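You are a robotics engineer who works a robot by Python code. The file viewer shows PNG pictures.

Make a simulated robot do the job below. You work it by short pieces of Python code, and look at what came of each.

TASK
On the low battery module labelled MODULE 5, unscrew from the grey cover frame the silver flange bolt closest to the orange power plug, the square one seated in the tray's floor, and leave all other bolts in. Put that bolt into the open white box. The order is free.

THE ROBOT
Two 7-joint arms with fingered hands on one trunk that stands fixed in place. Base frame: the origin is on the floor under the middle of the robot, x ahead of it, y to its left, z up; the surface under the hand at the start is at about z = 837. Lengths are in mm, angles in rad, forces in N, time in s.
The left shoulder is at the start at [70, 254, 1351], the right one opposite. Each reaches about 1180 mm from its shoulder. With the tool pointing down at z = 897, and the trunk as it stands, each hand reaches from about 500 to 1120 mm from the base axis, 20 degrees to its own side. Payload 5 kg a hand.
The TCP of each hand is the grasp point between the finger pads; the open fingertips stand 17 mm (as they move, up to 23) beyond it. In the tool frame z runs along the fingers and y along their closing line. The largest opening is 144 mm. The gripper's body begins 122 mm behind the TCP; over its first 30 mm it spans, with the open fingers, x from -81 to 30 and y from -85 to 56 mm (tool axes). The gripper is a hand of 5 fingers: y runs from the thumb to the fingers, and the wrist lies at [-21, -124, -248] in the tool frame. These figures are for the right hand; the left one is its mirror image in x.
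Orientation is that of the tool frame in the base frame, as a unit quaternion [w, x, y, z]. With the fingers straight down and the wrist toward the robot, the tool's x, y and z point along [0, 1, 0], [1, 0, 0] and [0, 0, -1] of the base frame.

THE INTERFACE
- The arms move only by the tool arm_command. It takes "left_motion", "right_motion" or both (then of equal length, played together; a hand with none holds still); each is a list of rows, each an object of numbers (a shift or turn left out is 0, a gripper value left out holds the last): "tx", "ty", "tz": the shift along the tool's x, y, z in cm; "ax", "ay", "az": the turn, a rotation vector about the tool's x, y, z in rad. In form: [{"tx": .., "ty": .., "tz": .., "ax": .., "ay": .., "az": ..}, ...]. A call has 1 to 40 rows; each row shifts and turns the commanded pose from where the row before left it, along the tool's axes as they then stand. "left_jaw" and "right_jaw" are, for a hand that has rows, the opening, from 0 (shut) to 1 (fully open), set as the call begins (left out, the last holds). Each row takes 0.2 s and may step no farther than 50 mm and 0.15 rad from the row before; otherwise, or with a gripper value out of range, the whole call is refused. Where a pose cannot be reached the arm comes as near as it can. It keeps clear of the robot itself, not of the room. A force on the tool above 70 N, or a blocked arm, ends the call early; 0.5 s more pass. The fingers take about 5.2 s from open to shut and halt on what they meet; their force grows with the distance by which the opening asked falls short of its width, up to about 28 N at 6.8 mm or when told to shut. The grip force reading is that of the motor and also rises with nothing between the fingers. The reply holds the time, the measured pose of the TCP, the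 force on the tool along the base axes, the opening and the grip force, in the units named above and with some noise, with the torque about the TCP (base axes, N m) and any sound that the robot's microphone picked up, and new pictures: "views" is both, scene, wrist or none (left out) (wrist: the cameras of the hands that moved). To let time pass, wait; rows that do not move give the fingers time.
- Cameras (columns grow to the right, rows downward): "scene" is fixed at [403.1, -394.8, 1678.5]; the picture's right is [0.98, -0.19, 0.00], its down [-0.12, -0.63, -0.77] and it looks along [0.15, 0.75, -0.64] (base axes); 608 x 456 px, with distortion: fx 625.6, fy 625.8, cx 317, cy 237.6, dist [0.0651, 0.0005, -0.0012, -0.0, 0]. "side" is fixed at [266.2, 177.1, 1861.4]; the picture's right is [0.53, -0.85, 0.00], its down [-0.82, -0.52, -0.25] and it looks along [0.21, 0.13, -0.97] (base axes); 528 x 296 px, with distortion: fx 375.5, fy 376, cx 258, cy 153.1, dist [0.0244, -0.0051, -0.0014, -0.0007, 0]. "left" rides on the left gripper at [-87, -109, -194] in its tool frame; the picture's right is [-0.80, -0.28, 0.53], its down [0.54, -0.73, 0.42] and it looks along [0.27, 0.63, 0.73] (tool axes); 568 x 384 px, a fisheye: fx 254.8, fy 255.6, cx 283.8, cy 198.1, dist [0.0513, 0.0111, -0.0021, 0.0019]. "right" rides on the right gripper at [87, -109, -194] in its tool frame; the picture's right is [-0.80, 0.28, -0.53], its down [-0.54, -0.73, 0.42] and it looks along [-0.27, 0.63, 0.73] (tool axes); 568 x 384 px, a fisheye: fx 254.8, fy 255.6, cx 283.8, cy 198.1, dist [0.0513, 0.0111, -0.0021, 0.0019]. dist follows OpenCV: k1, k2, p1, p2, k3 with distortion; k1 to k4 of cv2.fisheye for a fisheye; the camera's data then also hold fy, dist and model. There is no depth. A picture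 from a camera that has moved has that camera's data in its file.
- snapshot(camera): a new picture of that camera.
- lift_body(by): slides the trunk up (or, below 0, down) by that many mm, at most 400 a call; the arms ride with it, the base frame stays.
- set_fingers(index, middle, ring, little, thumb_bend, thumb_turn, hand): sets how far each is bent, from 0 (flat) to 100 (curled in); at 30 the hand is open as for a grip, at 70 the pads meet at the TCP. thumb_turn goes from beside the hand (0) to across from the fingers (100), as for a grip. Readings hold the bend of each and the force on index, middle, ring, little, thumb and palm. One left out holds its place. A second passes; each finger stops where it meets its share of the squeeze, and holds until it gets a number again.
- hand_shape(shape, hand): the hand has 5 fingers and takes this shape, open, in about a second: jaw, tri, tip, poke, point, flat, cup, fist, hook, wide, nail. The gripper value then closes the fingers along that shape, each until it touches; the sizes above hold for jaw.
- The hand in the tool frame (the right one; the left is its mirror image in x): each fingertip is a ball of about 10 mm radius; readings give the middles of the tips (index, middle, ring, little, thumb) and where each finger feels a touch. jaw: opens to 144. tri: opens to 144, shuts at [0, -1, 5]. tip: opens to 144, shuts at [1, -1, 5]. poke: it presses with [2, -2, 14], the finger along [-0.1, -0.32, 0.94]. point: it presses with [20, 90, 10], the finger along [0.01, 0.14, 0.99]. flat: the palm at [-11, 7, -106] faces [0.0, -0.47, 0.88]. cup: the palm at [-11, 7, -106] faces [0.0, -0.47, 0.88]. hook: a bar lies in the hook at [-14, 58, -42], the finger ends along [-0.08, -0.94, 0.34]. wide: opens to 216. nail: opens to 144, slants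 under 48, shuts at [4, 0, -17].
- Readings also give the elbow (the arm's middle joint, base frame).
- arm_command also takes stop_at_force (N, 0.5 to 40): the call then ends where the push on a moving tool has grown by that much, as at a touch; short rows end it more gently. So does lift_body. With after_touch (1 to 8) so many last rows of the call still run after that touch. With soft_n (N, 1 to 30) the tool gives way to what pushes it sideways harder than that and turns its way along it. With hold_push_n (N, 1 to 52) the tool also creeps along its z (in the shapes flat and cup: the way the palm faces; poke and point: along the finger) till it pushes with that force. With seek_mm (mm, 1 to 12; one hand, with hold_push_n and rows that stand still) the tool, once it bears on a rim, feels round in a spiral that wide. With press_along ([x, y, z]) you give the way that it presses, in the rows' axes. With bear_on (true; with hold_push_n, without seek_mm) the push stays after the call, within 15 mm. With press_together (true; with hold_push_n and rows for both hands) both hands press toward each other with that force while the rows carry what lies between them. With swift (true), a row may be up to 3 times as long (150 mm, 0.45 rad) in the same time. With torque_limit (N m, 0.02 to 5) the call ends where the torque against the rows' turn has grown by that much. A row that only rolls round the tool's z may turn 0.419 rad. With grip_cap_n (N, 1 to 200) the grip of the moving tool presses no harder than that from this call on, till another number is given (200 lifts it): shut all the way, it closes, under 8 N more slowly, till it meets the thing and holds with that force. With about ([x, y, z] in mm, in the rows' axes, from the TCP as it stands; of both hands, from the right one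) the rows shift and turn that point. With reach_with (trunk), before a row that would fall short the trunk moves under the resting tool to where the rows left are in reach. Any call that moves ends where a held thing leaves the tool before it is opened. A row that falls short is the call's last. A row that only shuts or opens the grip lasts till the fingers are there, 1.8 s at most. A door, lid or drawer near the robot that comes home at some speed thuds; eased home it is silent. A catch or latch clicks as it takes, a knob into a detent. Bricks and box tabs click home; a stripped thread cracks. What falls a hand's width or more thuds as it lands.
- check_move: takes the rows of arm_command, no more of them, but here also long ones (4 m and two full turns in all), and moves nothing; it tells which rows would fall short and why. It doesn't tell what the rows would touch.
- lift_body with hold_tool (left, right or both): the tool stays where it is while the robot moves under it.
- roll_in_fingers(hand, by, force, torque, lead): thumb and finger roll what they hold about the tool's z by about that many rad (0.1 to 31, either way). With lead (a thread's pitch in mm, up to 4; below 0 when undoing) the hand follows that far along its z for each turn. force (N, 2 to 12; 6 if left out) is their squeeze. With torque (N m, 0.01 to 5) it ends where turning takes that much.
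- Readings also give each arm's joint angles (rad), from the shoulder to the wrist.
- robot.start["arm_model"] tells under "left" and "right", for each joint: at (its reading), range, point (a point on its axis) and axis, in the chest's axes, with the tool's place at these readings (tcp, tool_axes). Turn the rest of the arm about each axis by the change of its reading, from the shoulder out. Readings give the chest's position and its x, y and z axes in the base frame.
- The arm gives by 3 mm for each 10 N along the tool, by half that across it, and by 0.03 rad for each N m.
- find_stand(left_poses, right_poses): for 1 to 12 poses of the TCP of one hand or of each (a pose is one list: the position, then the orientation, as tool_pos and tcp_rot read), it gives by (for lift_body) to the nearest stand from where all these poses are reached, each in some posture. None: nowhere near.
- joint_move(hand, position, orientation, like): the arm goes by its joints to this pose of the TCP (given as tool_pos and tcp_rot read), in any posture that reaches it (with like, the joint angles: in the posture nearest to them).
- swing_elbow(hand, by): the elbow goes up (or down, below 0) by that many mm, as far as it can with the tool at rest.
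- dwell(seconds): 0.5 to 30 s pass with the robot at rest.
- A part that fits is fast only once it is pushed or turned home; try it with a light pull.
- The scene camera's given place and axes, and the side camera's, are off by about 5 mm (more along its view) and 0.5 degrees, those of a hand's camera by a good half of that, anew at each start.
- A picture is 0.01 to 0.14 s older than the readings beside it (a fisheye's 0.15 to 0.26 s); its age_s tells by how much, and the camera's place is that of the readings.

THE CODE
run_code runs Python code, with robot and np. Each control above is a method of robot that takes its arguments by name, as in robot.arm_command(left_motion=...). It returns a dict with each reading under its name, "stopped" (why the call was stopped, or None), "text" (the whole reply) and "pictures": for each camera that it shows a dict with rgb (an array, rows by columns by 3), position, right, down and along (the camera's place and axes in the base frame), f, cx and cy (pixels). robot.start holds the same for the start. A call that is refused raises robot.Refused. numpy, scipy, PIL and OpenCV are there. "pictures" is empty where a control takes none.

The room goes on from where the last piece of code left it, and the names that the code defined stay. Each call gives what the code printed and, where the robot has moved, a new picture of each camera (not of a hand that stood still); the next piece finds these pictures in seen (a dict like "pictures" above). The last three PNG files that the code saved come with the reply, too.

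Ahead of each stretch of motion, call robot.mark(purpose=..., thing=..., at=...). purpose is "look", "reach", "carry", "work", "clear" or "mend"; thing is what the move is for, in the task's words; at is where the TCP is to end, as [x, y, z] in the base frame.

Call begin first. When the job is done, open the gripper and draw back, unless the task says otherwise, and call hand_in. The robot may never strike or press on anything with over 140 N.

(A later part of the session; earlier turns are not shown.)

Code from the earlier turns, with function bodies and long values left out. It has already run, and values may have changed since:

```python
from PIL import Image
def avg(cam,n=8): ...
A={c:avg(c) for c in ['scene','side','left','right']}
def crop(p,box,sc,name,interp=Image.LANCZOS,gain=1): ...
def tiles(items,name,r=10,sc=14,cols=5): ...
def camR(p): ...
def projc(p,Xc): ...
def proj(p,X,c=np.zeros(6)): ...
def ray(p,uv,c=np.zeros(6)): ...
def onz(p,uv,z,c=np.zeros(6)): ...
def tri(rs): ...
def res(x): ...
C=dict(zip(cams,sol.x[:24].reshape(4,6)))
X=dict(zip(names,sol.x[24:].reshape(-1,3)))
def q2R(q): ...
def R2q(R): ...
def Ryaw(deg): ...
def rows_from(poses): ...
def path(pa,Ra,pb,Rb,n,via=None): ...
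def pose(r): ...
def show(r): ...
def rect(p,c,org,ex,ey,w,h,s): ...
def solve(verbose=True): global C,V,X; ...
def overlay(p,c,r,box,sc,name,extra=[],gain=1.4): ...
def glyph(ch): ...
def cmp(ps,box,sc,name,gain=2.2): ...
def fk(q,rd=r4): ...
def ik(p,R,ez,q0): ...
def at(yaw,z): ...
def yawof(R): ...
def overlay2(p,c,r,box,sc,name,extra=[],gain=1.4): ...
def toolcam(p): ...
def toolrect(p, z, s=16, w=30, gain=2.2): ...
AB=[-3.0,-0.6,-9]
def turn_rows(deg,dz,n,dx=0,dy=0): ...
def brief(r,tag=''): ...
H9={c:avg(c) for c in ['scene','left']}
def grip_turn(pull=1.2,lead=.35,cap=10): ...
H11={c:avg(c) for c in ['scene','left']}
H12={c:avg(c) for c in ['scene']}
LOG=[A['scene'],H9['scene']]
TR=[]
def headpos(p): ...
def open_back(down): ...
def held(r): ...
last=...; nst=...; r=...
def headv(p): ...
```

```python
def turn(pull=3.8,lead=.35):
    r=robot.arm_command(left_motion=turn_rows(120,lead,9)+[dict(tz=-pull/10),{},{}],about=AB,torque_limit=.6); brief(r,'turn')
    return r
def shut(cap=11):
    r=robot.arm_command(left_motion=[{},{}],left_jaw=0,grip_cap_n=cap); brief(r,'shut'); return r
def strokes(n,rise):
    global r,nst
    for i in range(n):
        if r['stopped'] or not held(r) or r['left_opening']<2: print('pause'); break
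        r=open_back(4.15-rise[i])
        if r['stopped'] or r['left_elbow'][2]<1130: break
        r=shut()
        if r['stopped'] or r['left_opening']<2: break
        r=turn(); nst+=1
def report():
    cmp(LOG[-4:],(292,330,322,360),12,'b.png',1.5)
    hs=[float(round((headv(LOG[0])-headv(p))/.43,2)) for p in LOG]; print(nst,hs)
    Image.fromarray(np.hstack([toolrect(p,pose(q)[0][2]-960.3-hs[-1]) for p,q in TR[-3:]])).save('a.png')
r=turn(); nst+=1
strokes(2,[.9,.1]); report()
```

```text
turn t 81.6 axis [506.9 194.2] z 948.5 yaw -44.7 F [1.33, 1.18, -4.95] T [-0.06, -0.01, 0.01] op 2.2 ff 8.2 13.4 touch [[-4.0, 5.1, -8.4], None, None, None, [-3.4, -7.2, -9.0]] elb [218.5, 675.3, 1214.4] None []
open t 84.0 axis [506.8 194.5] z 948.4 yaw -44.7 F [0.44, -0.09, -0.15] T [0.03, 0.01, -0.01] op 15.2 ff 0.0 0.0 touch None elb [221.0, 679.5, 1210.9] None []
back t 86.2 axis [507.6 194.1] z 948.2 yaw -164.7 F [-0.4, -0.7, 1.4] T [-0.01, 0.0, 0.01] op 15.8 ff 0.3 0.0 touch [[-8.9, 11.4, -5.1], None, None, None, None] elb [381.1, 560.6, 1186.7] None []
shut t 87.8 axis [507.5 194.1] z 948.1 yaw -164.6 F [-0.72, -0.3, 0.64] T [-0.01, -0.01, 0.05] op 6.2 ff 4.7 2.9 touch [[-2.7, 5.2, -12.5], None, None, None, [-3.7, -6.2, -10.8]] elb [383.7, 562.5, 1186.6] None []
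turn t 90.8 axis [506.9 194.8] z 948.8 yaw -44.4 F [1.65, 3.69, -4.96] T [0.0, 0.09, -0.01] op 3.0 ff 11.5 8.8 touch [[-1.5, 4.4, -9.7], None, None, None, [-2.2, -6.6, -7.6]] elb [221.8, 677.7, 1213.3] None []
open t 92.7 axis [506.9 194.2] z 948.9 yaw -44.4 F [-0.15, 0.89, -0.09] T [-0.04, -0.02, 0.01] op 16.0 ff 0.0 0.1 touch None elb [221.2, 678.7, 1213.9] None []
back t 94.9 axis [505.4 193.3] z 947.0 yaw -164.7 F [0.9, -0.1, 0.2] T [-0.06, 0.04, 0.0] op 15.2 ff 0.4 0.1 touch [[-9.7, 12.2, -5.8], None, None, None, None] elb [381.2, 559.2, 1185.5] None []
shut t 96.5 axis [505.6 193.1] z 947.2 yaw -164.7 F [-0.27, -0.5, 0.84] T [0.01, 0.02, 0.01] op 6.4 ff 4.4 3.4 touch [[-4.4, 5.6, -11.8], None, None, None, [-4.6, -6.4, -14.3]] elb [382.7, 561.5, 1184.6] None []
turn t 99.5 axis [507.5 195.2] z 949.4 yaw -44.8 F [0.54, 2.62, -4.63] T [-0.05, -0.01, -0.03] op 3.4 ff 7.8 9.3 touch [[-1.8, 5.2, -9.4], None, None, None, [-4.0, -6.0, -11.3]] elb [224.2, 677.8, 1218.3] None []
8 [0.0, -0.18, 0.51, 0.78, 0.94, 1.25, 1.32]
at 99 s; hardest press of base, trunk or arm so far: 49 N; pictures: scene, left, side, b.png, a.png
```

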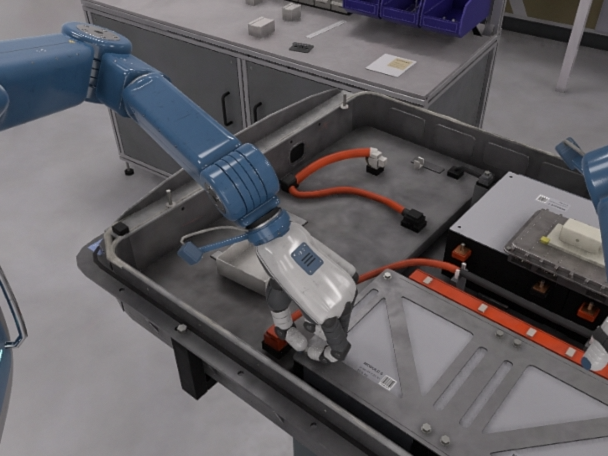

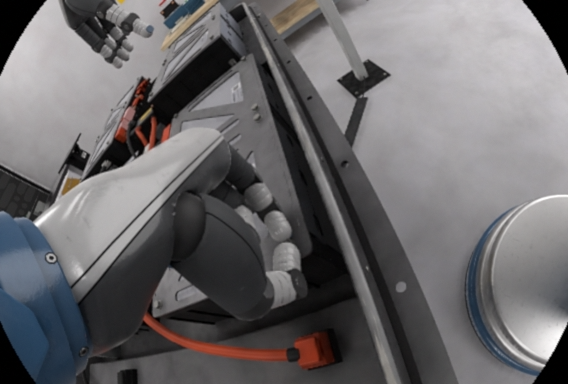

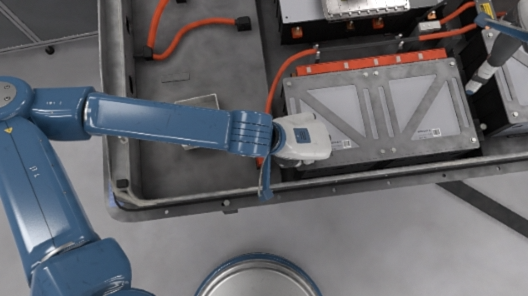

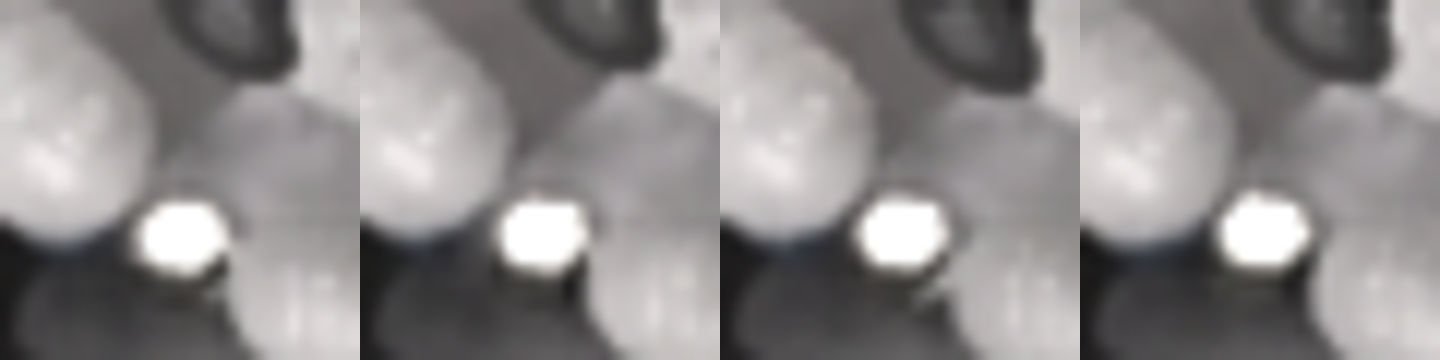

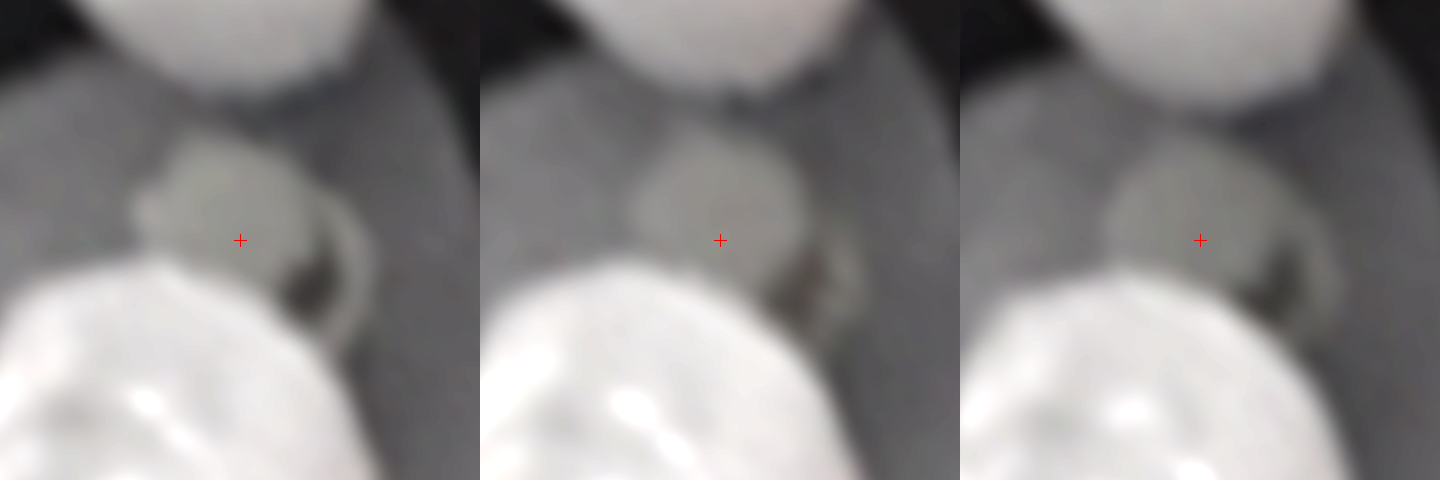

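```python
def held(r):
    F=r.get('left_mean force',r['left_ft_force']); return F[2]<-1.5
def strokes(n,rise):
    global r,nst
    for i in range(n):
        if r['stopped'] or not held(r): print('pause'); break
        r=open_back(4.15-rise[i])
        if r['stopped'] or r['left_elbow'][2]<1130: break
        r=shut()
        if r['stopped'] or r['left_opening']<2: break
        r=turn(); nst+=1
strokes(4,[.6,.3,.3,.3]); report()
```

```text
open t 101.9 axis [507.4 195.4] z 949.2 yaw -45.0 F [0.31, 0.2, 0.07] T [-0.03, 0.0, 0.03] op 14.7 ff 0.0 0.0 touch None elb [224.2, 677.8, 1218.3] None []
back t 104.0 axis [508.  193.4] z 947.5 yaw -164.6 F [-0.1, -0.4, 2.6] T [0.01, 0.04, 0.02] op 15.3 ff 1.9 0.1 touch [[-8.5, 11.8, -5.5], None, None, None, None] elb [383.2, 562.3, 1187.9] None []
shut t 105.4 axis [507.8 193.8] z 947.6 yaw -164.5 F [-0.89, -0.48, 2.02] T [0.0, 0.01, 0.02] op 6.7 ff 6.0 2.6 touch [[-4.1, 5.7, -10.7], None, None, None, [-4.1, -4.8, -14.8]] elb [385.4, 562.7, 1190.9] None []
turn t 108.4 axis [507.7 195.2] z 949.1 yaw -44.7 F [0.98, 3.38, -1.71] T [-0.05, -0.01, -0.03] op 4.4 ff 6.4 9.9 touch [[-4.1, 4.7, -7.5], None, None, None, [-4.0, -7.3, -10.8]] elb [223.7, 679.2, 1220.1] None []
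open t 109.9 axis [508.  194.2] z 949.4 yaw -44.7 F [0.12, 0.85, -0.4] T [0.01, 0.01, -0.04] op 15.9 ff 0.1 0.0 touch None elb [224.4, 674.3, 1220.4] None []
back t 112.1 axis [507.  193.1] z 948.0 yaw -164.7 F [0.5, -0.9, 2.5] T [0.03, 0.07, 0.03] op 15.6 ff 1.5 0.1 touch [[-8.6, 11.7, -5.1], None, None, None, None] elb [386.1, 564.5, 1190.4] None []
shut t 113.5 axis [507.2 193.4] z 947.9 yaw -164.6 F [-0.83, -0.03, 1.5] T [0.01, -0.03, 0.01] op 6.6 ff 4.9 3.3 touch [[-3.7, 5.5, -10.7], None, None, None, [-3.7, -5.2, -15.3]] elb [384.6, 565.0, 1193.1] None []
turn t 116.5 axis [507.3 194.3] z 948.8 yaw -44.7 F [0.75, 2.41, -2.59] T [-0.06, -0.03, -0.01] op 3.7 ff 7.5 8.5 touch [[-1.8, 4.6, -8.5], None, None, None, [-4.0, -7.1, -12.3]] elb [219.8, 676.5, 1210.6] None []
open t 118.4 axis [507.  193.8] z 948.9 yaw -44.7 F [-0.2, 0.36, 0.26] T [-0.04, -0.02, 0.01] op 14.1 ff 0.1 0.1 touch None elb [219.8, 676.5, 1210.6] None []
back t 120.7 axis [505.7 193.5] z 946.5 yaw -164.8 F [-0.6, 0.0, 1.9] T [0.06, 0.04, 0.0] op 16.1 ff 2.1 0.0 touch [[-10.0, 12.1, -6.0], None, None, None, None] elb [383.5, 564.7, 1187.0] None []
shut t 122.0 axis [505.7 193.2] z 947.4 yaw -164.7 F [-0.52, -0.4, 3.68] T [0.01, 0.05, -0.02] op 6.7 ff 5.5 3.8 touch [[-4.6, 5.4, -9.7], None, None, None, [-4.0, -5.5, -15.2]] elb [384.1, 561.7, 1184.9] None []
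turn t 125.0 axis [507.  194.6] z 950.2 yaw -44.5 F [1.35, 2.24, -0.88] T [-0.08, -0.01, 0.01] op 4.3 ff 6.2 7.3 touch [[-2.8, 4.8, -9.8], None, None, None, [-4.7, -6.0, -11.2]] elb [224.5, 676.3, 1214.3] None []
pause
11 [0.0, -0.18, 0.51, 0.78, 0.94, 1.25, 1.32, 1.83, 2.22, 3.0]
at 125 s; hardest press of base, trunk or arm so far: 49 N; pictures: scene, side, b.png, a.png
```

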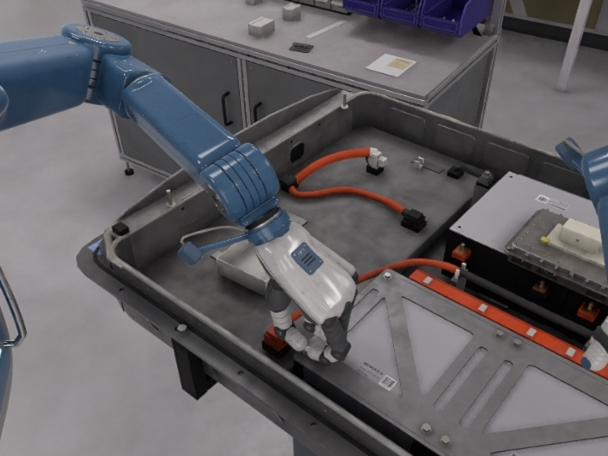

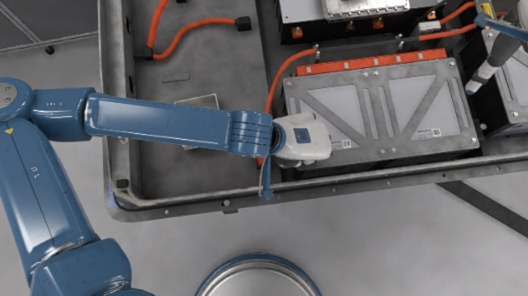

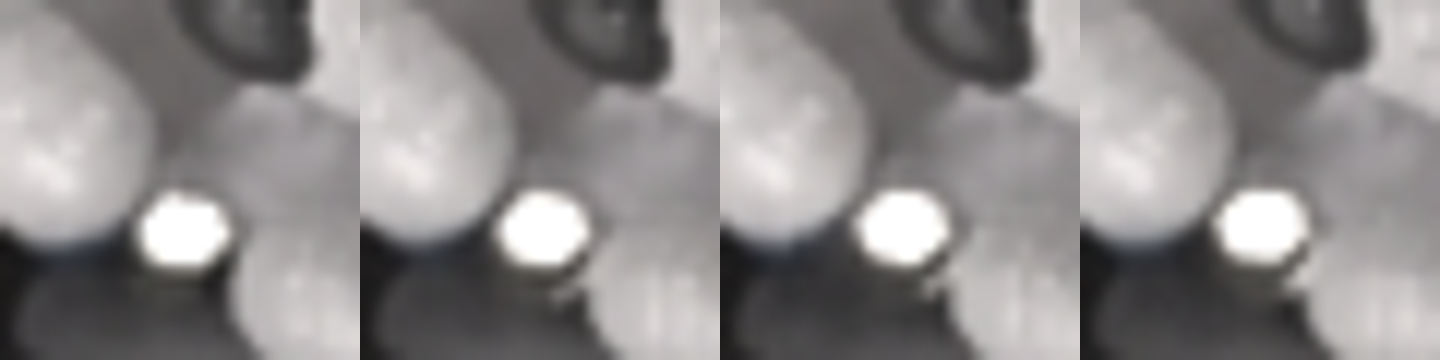

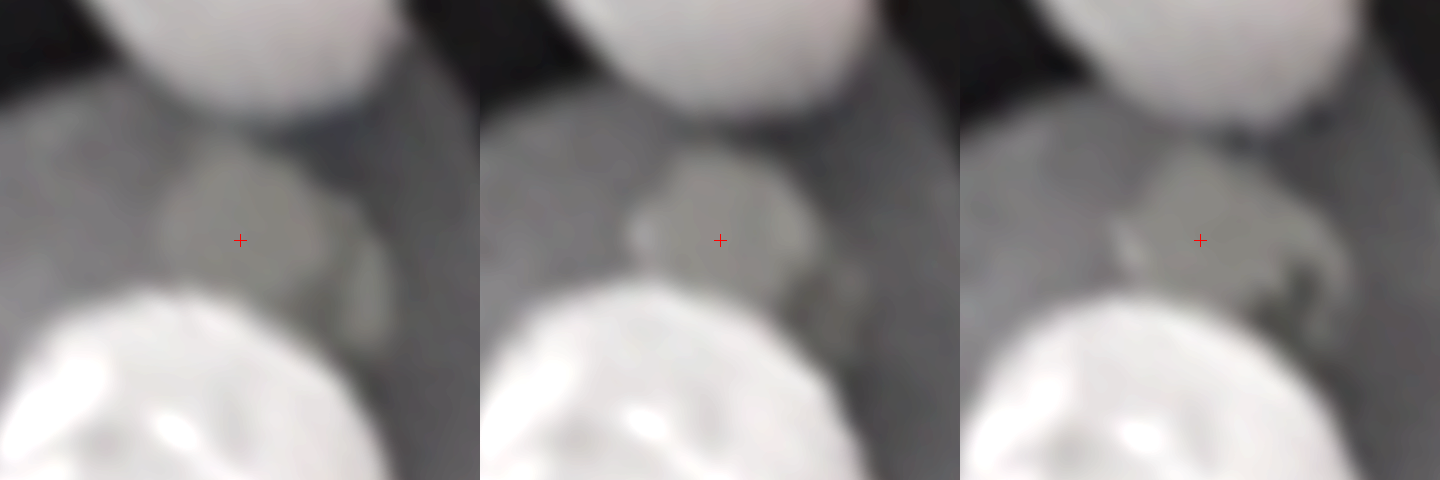

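```python
r=robot.arm_command(left_motion=[dict(tz=-.2),{},{}]); brief(r,'pull')
zt=949.3
def open_back2(zt):
    r=robot.arm_command(left_motion=[{}],left_jaw=15/144)
    z=r['left_tool_pos'][2]
    LOG.append(avg('scene',4))
    r=robot.arm_command(left_motion=turn_rows(-120,float(np.clip(zt+1-z,-4,2)),8),about=AB); brief(r,f'back(from {z})')
    TR.append((avg('left',4),r))
    return r
def strokes(n,pull=3.2):
    global r,nst,zt
    for i in range(n):
        if r['stopped'] or not held(r): print('pause'); break
        r=open_back2(zt); zt+=.33
        if r['stopped'] or r['left_elbow'][2]<1130: break
        r=shut()
        if r['stopped'] or r['left_opening']<2: break
        r=turn(pull); nst+=1
strokes(3); report()
```

```text
pull t 125.7 axis [506.9 194.5] z 950.5 yaw -44.6 F [1.28, 2.21, -4.1] T [-0.05, -0.01, -0.03] op 4.0 ff 3.6 9.4 touch [[-2.8, 4.9, -11.1], None, None, None, [-3.1, -6.2, -9.8]] elb [224.5, 676.3, 1214.3] None []
back(from 950.3) t 129.9 axis [506.4 193.9] z 952.3 yaw -164.6 F [-0.3, 0.2, 0.3] T [0.04, 0.02, 0.0] op 14.5 ff 0.0 0.0 touch None elb [382.3, 561.7, 1185.7] None []
shut t 131.3 axis [507.9 194.3] z 951.5 yaw -164.5 F [-0.45, -0.45, 1.07] T [0.03, 0.0, 0.0] op 4.0 ff 4.6 4.2 touch [[-4.1, 4.3, -9.2], None, None, None, [-3.7, -6.3, -10.8]] elb [384.8, 560.5, 1184.7] None []
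turn t 134.1 axis [506.9 194.9] z 955.5 yaw -44.5 F [2.95, 2.94, -1.19] T [0.0, 0.04, 0.04] op 2.3 ff 8.2 8.0 touch [[-2.1, 4.5, -6.7], None, None, None, [-2.7, -5.6, -7.8]] elb [221.5, 678.7, 1217.0] None []
pause
12 [0.0, -0.18, 0.51, 0.78, 0.94, 1.25, 1.32, 1.83, 2.22, 3.0, 3.15]
at 134 s; hardest press of base, trunk or arm so far: 49 N; pictures: scene, left, side, b.png, a.png
```

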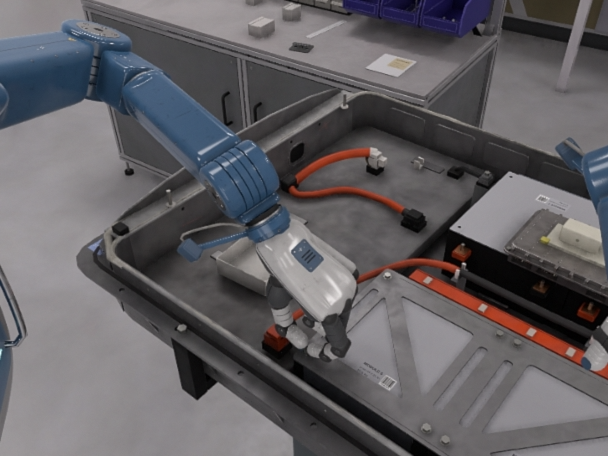

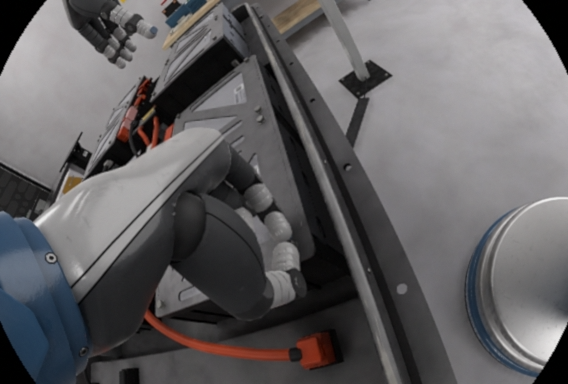

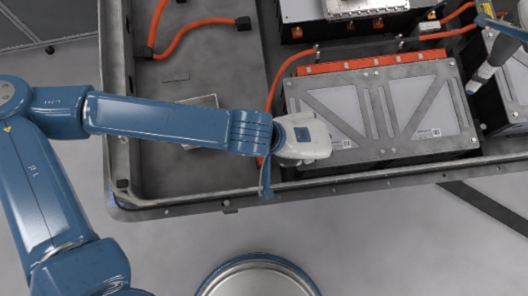

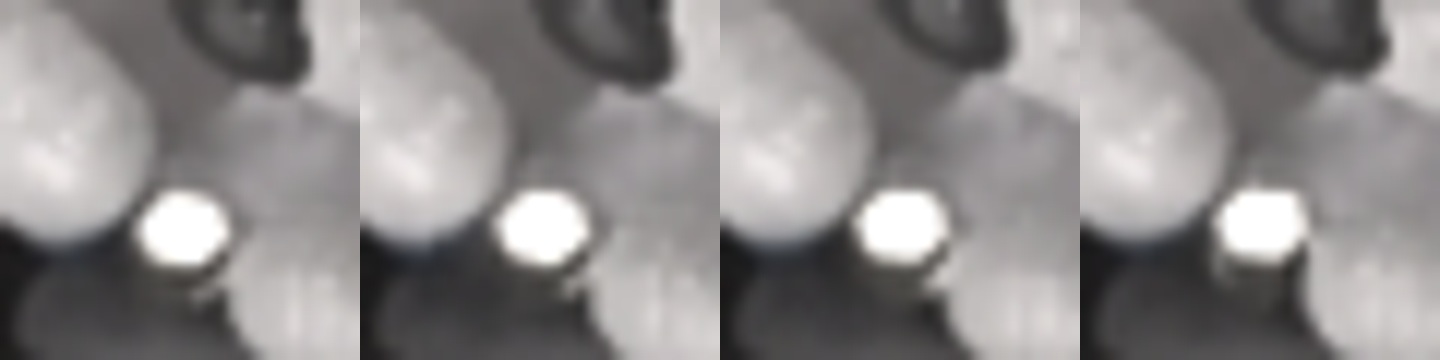

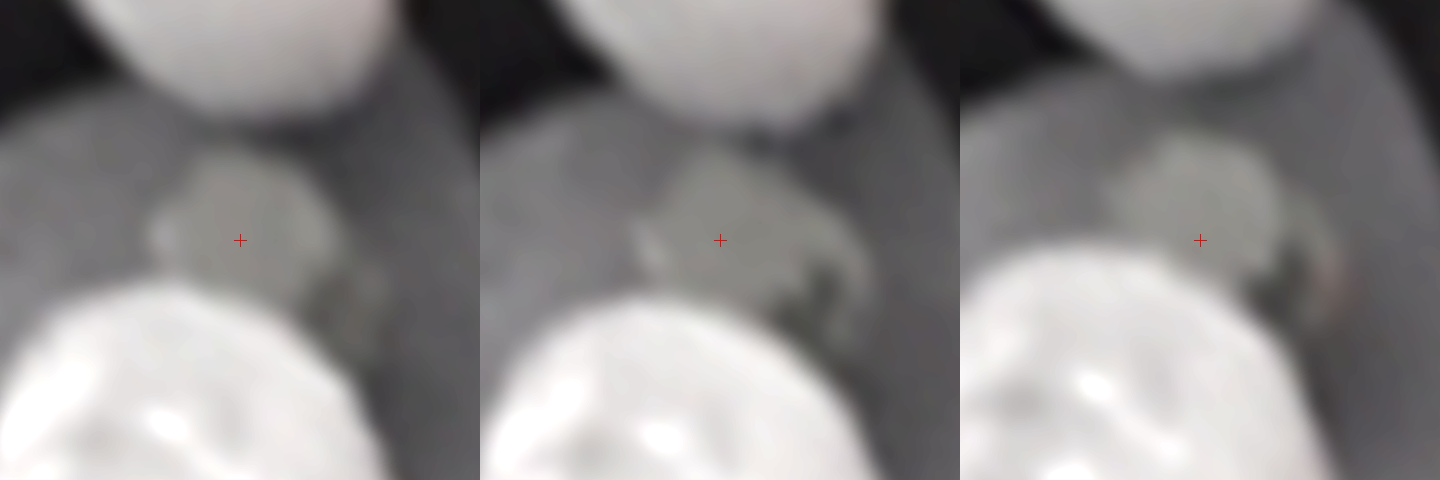

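```python
def held(r):
    F=r.get('left_mean force',r['left_ft_force']); return F[2]<-1.8 or (F[2]<-.8 and np.hypot(F[0],F[1])>3)
zs=951.9; up=3.55; zt=949.4
def strokes(n,pull=4.0):
    global r,nst,zt,zs,up
    for i in range(n):
        if r['stopped'] or not held(r): print('pause'); break
        r=open_back(up+(zs-zt)*.9); zt+=.33; z1=r['left_tool_pos'][2]-.7*r['left_finger forces'][0]
        if r['stopped'] or r['left_elbow'][2]<1130: break
        r=shut(); zs=(z1+r['left_tool_pos'][2])/2
        if r['stopped'] or r['left_opening']<2: break
        r=turn(pull); nst+=1; up=pull+.35
strokes(3); report()
```

```text
open t 136.1 axis [506.8 194.4] z 955.3 yaw -44.7 F [0.28, 0.12, 0.11] T [-0.01, -0.02, 0.0] op 14.6 ff 0.0 0.0 touch None elb [221.5, 678.7, 1217.0] None []
back t 138.3 axis [506.7 192.9] z 950.7 yaw -164.5 F [-0.2, -1.0, 0.6] T [0.02, -0.01, -0.01] op 14.9 ff 0.0 0.0 touch None elb [385.4, 563.7, 1193.8] None []
shut t 139.9 axis [506.9 193.2] z 950.7 yaw -164.6 F [-0.16, 0.02, 0.13] T [0.02, -0.02, -0.01] op 4.7 ff 10.3 8.3 touch [[-3.1, 4.5, -8.7], None, None, None, [-2.5, -7.2, -9.2]] elb [385.9, 562.4, 1193.4] None []
turn t 142.6 axis [506.7 195.8] z 951.1 yaw -44.2 F [0.8, 3.66, -6.37] T [-0.03, 0.01, -0.03] op 2.1 ff 8.4 9.1 touch [[-0.6, 4.4, -6.8], None, None, None, [-4.0, -7.4, -9.3]] elb [222.4, 679.3, 1218.5] None []
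open t 145.0 axis [506.7 196.3] z 950.6 yaw -44.2 F [0.11, 0.28, 0.33] T [0.0, -0.01, 0.03] op 15.6 ff 0.0 0.1 touch None elb [221.4, 676.8, 1220.3] None []
back t 147.2 axis [507.  193.5] z 948.9 yaw -164.5 F [-0.4, 0.6, 0.3] T [-0.02, -0.01, -0.03] op 15.6 ff 0.0 0.1 touch None elb [383.7, 562.6, 1190.8] None []
shut t 148.8 axis [504.8 193.3] z 949.9 yaw -164.3 F [-1.0, -0.58, 0.66] T [0.02, -0.01, 0.0] op 5.2 ff 6.1 2.5 touch [[-3.3, 5.9, -11.4], None, None, None, [-3.4, -5.6, -13.9]] elb [381.6, 565.7, 1190.2] None []
turn t 151.8 axis [507.3 194.5] z 950.5 yaw -44.7 F [2.64, 1.84, -4.18] T [-0.04, -0.03, -0.03] op 3.0 ff 6.3 8.8 touch [[-3.0, 4.2, -9.6], None, None, None, [-4.3, -7.6, -9.9]] elb [219.8, 676.8, 1211.8] None []
open t 153.7 axis [507.2 194.7] z 950.3 yaw -44.7 F [0.13, 0.05, 0.11] T [0.03, 0.01, 0.03] op 15.3 ff 0.0 0.0 touch None elb [219.8, 676.8, 1211.8] None []
back t 155.9 axis [508.1 194.9] z 948.1 yaw -164.5 F [0.3, -0.1, 0.4] T [0.01, 0.05, -0.02] op 15.4 ff 0.0 0.0 touch None elb [382.5, 562.1, 1183.2] None []
shut t 157.5 axis [507.4 194.2] z 949.7 yaw -164.3 F [-1.18, -0.3, 0.86] T [0.0, 0.0, -0.02] op 6.1 ff 6.1 2.0 touch [[-4.4, 6.2, -9.1], None, None, None, [-3.9, -6.4, -13.3]] elb [386.9, 563.1, 1181.0] None []
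turn t 160.1 axis [506.9 194.8] z 952.3 yaw -44.6 F [2.21, 1.25, -2.47] T [-0.05, -0.01, -0.02] op 3.3 ff 3.8 8.0 touch [[-4.5, 3.7, -11.0], None, None, None, [-4.1, -6.9, -9.6]] elb [220.1, 674.7, 1212.6] None []
15 [0.0, -0.18, 0.51, 0.78, 0.94, 1.25, 1.32, 1.83, 2.22, 3.0, 3.15, 3.41, 3.61, 3.93]
at 160 s; hardest press of base, trunk or arm so far: 49 N; pictures: scene, left, side, b.png, a.png
```

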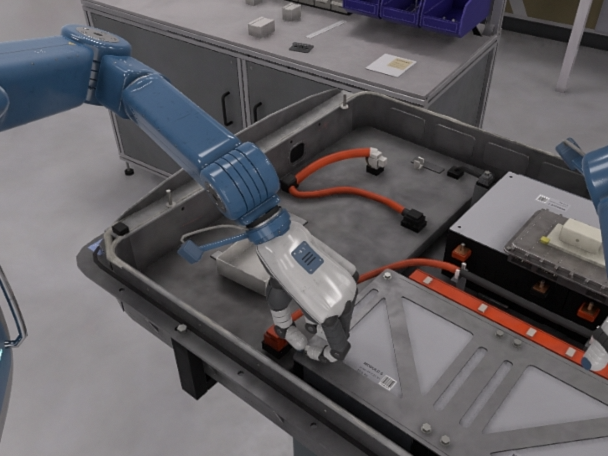

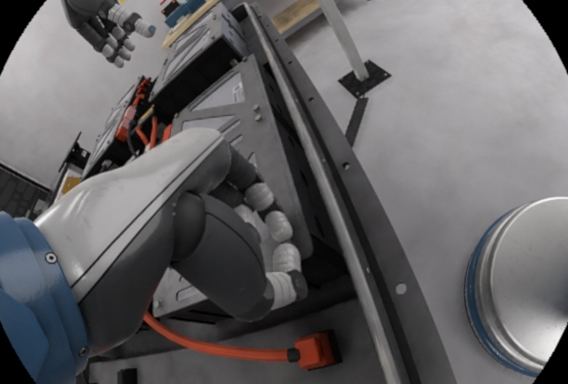

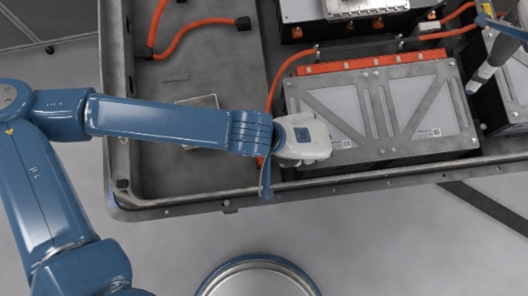

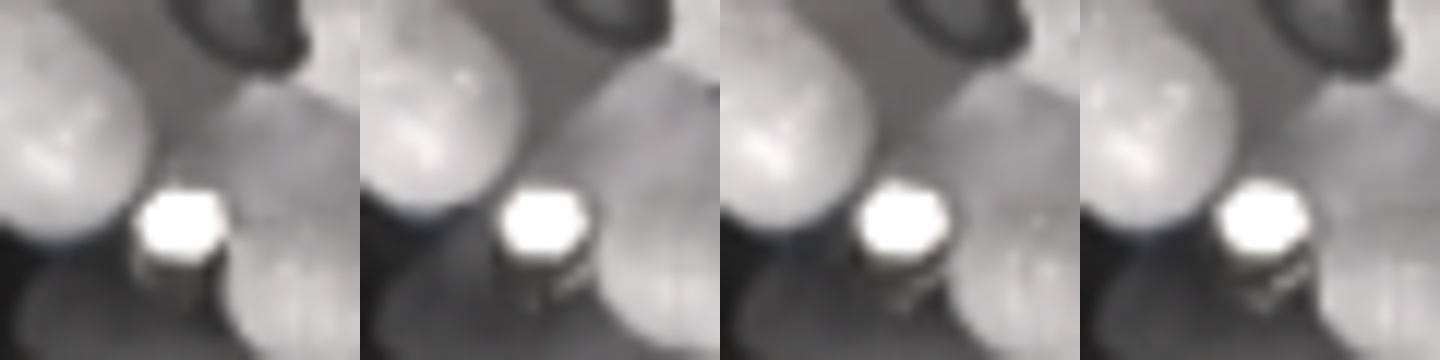

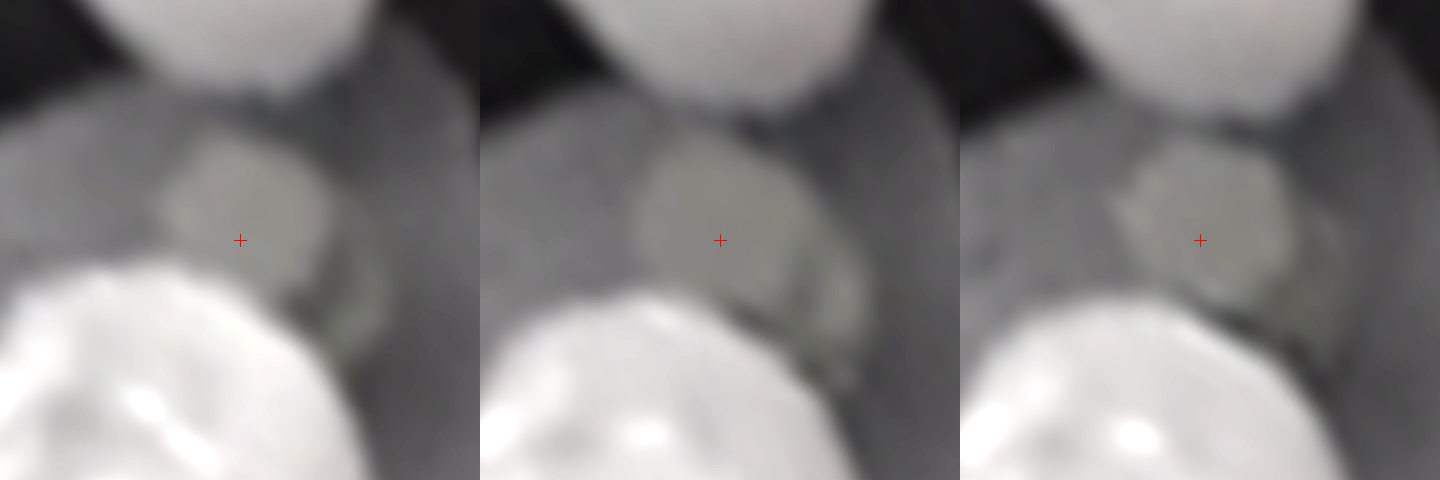

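```python
zt+=.3
strokes(5); report()
```

```text
open t 161.7 axis [506.3 192.6] z 953.1 yaw -44.8 F [0.76, 0.54, -0.59] T [0.01, 0.01, 0.01] op 14.9 ff 0.0 0.0 touch None elb [219.5, 678.8, 1213.5] None []
back t 163.8 axis [506.4 194.4] z 949.9 yaw -164.6 F [-1.0, 0.6, 0.3] T [-0.02, 0.01, 0.01] op 14.9 ff 0.0 0.0 touch None elb [381.1, 563.7, 1185.3] None []
shut t 165.4 axis [506.1 194.4] z 950.4 yaw -164.3 F [-0.27, -0.14, 0.67] T [0.0, 0.0, 0.0] op 5.9 ff 6.0 3.3 touch [[-4.5, 4.9, -10.9], None, None, None, [-4.1, -5.9, -13.1]] elb [385.9, 565.0, 1186.3] None []
turn t 168.4 axis [507.5 194.9] z 952.1 yaw -44.4 F [1.58, 1.89, -5.88] T [-0.04, 0.03, -0.02] op 2.3 ff 9.5 9.6 touch [[-2.4, 5.0, -9.8], None, None, None, [-4.3, -6.5, -9.9]] elb [221.8, 679.8, 1219.4] None []
open t 170.8 axis [507.3 194.9] z 951.6 yaw -44.5 F [0.05, 0.91, 0.59] T [0.0, -0.01, -0.04] op 15.9 ff 0.1 0.0 touch None elb [221.0, 677.3, 1217.6] None []
back t 173.0 axis [506.5 193.4] z 949.5 yaw -164.5 F [0.0, -0.2, -0.3] T [0.02, -0.02, -0.04] op 15.8 ff 0.0 0.0 touch None elb [384.5, 564.9, 1192.5] None []
shut t 174.6 axis [506.9 193.9] z 952.0 yaw -164.5 F [-0.53, -0.15, 0.67] T [0.01, 0.0, 0.04] op 4.6 ff 11.2 8.6 touch [[-3.9, 5.3, -8.8], None, None, None, [-3.9, -7.3, -8.6]] elb [386.5, 564.5, 1193.8] None []
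turn t 177.6 axis [507.4 195. ] z 952.3 yaw -44.5 F [1.39, 1.32, -4.96] T [-0.03, -0.06, 0.04] op 2.0 ff 7.3 10.9 touch [[-3.1, 4.2, -8.2], None, None, None, [-5.3, -7.3, -8.5]] elb [224.3, 677.1, 1221.3] None []
open t 179.9 axis [507.3 195.1] z 952.1 yaw -44.5 F [0.37, 0.34, 0.28] T [0.01, 0.01, 0.0] op 15.8 ff 0.0 0.0 touch None elb [224.3, 677.1, 1221.3] None []
back t 182.3 axis [507.6 193.5] z 951.7 yaw -164.3 F [-0.3, -0.4, 0.4] T [0.01, -0.01, 0.01] op 15.6 ff 0.1 0.0 touch None elb [385.5, 567.0, 1196.3] None []
shut t 183.8 axis [507.6 193.4] z 952.0 yaw -164.3 F [-0.45, -0.52, 0.27] T [-0.02, -0.01, -0.02] op 5.2 ff 7.7 5.7 touch [[-4.1, 5.3, -10.0], None, None, None, [-4.9, -6.5, -11.0]] elb [385.8, 563.0, 1197.3] None []
turn t 186.4 axis [507.7 195. ] z 952.8 yaw -44.2 F [2.94, 0.21, -3.87] T [-0.01, -0.04, 0.02] op 2.7 ff 6.7 10.3 touch [[-2.7, 4.8, -9.8], None, None, None, [-2.6, -7.7, -8.9]] elb [220.4, 680.5, 1216.9] None []
open t 188.4 axis [507.6 195.2] z 952.6 yaw -44.4 F [0.28, -0.03, -0.04] T [0.02, -0.01, -0.01] op 14.4 ff 0.0 0.0 touch None elb [220.4, 680.5, 1216.9] None []
back t 190.7 axis [507.2 193.5] z 952.0 yaw -164.6 F [-0.5, -0.8, 0.2] T [-0.01, 0.0, -0.02] op 14.4 ff 0.1 0.0 touch None elb [382.1, 563.4, 1189.0] None []
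shut t 192.1 axis [506.9 193.6] z 952.4 yaw -164.5 F [-0.88, -0.49, 0.88] T [0.0, 0.0, 0.0] op 5.2 ff 7.5 3.1 touch [[-5.0, 5.0, -9.6], None, None, None, [-4.3, -5.9, -14.1]] elb [386.6, 564.7, 1191.3] None []
turn t 195.1 axis [508.3 195.4] z 953.0 yaw -44.4 F [1.7, 1.41, -3.34] T [-0.05, -0.05, 0.02] op 1.7 ff 8.8 9.9 touch [[-2.4, 4.3, -9.0], None, None, None, [-5.4, -7.0, -10.4]] elb [222.0, 678.3, 1216.0] None []
open t 197.0 axis [508.2 195.6] z 952.8 yaw -44.4 F [0.33, 0.43, 0.2] T [-0.01, 0.01, 0.0] op 15.7 ff 0.0 0.0 touch None elb [222.4, 676.7, 1222.3] None []
back t 199.2 axis [506.7 192.2] z 950.6 yaw -164.2 F [0.1, -0.1, 0.1] T [0.03, 0.05, -0.01] op 15.2 ff 0.1 0.0 touch None elb [383.0, 564.0, 1195.2] None []
shut t 200.7 axis [506.2 192.5] z 951.0 yaw -164.1 F [-0.88, -0.37, 1.02] T [0.03, -0.01, 0.02] op 6.7 ff 6.9 2.0 touch [[-4.0, 4.6, -9.7], None, None, None, [-3.5, -5.9, -14.8]] elb [382.8, 561.8, 1195.6] None []
turn t 203.6 axis [507.4 194.2] z 954.9 yaw -44.4 F [-0.13, 0.11, -0.01] T [0.0, 0.02, 0.0] op 2.7 ff 12.6 11.3 touch [[-3.0, 4.2, -11.4], None, None, None, [-5.5, -6.5, -12.3]] elb [224.5, 674.8, 1214.8] None []
20 [0.0, -0.18, 0.51, 0.78, 0.94, 1.25, 1.32, 1.83, 2.22, 3.0, 3.15, 3.41, 3.61, 3.93, 4.11, 5.14, 5.28, 5.42, 5.63]
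at 204 s; hardest press of base, trunk or arm so far: 49 N; pictures: scene, left, side, b.png, a.png
```

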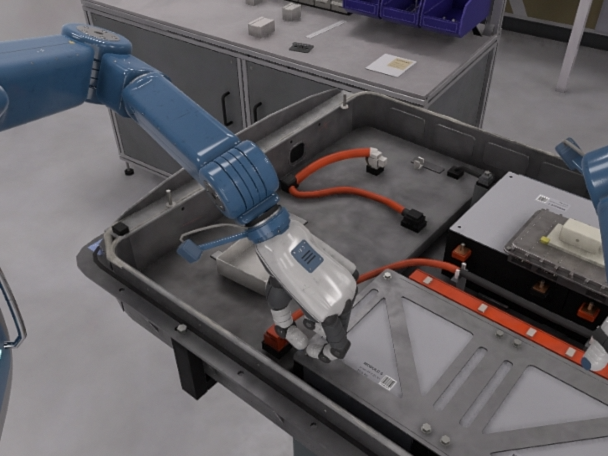

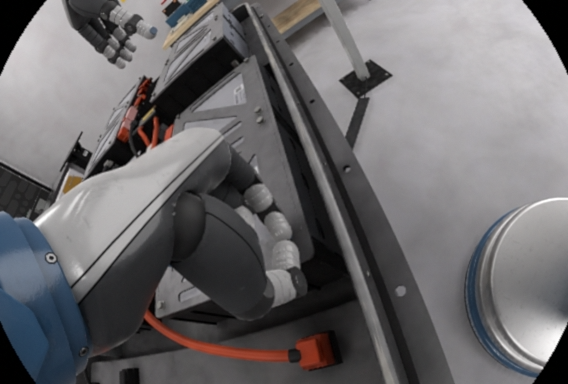

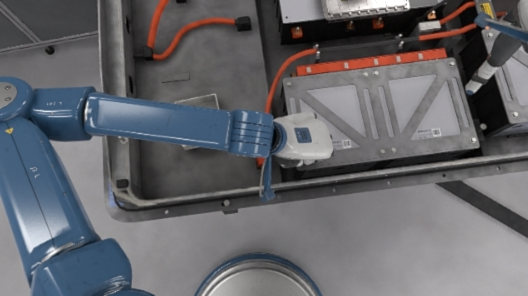

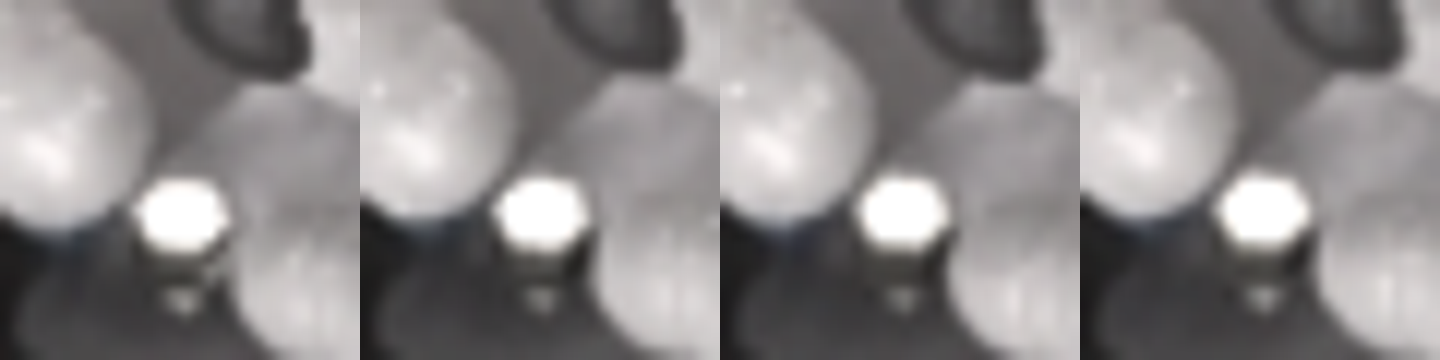

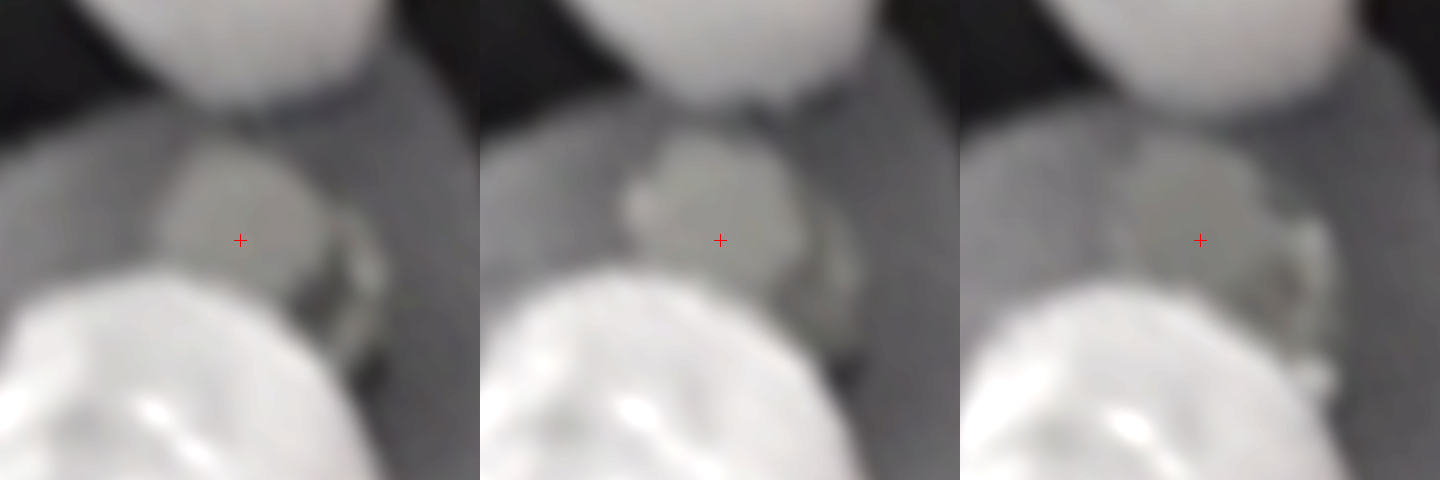

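```python
box=np.mean([X[k] for k in ('b1','b2','b3','b4')],0); print(box)
robot.mark(purpose='carry',thing='silver flange bolt to the open white box',at=[float(box[0]),float(box[1]),885.])
r=robot.arm_command(left_motion=[dict(tz=-.3)]+[dict(tz=-.5)]*7,stop_at_force=3); brief(r,'lift')
r20=r
H20={c:avg(c) for c in ['scene','left','side']}
cmp([H20['scene']],(275,305,345,375),14,'b.png',1.8)
cmp([H20['left']],(250,195,340,290),10,'a.png',2)
# box floor: outer bottom corner and inner floor corner in the start picture
crop(A['scene'],(205,215,315,305),10,'c.png',gain=1.3)
for z in (855,860,865,870,875): print(z,proj(A['scene'],[[*X['b3'][:2],z],[*X['b1'][:2],z]],C['scene']).round(1).tolist())
```

```text
[474.46651887 487.89743384 907.33574168]
lift t 205.8 axis [507.3 193.2] z 993.0 yaw -44.4 F [0.7, 0.3, 0.4] T [-0.01, -0.03, 0.02] op 1.8 ff 9.3 11.9 touch [[-4.1, 2.6, -9.3], None, None, None, [-4.2, -4.7, -11.4]] elb [227.6, 680.1, 1226.8] None []
855 [[266.1, 303.2], [260.4, 243.2]]
860 [[265.9, 301.2], [260.3, 241.3]]
865 [[265.8, 299.3], [260.1, 239.4]]
870 [[265.6, 297.4], [260.0, 237.5]]
875 [[265.5, 295.4], [259.8, 235.6]]
at 206 s; hardest press of base, trunk or arm so far: 49 N; pictures: scene, left, side, b.png, a.png, c.png
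```

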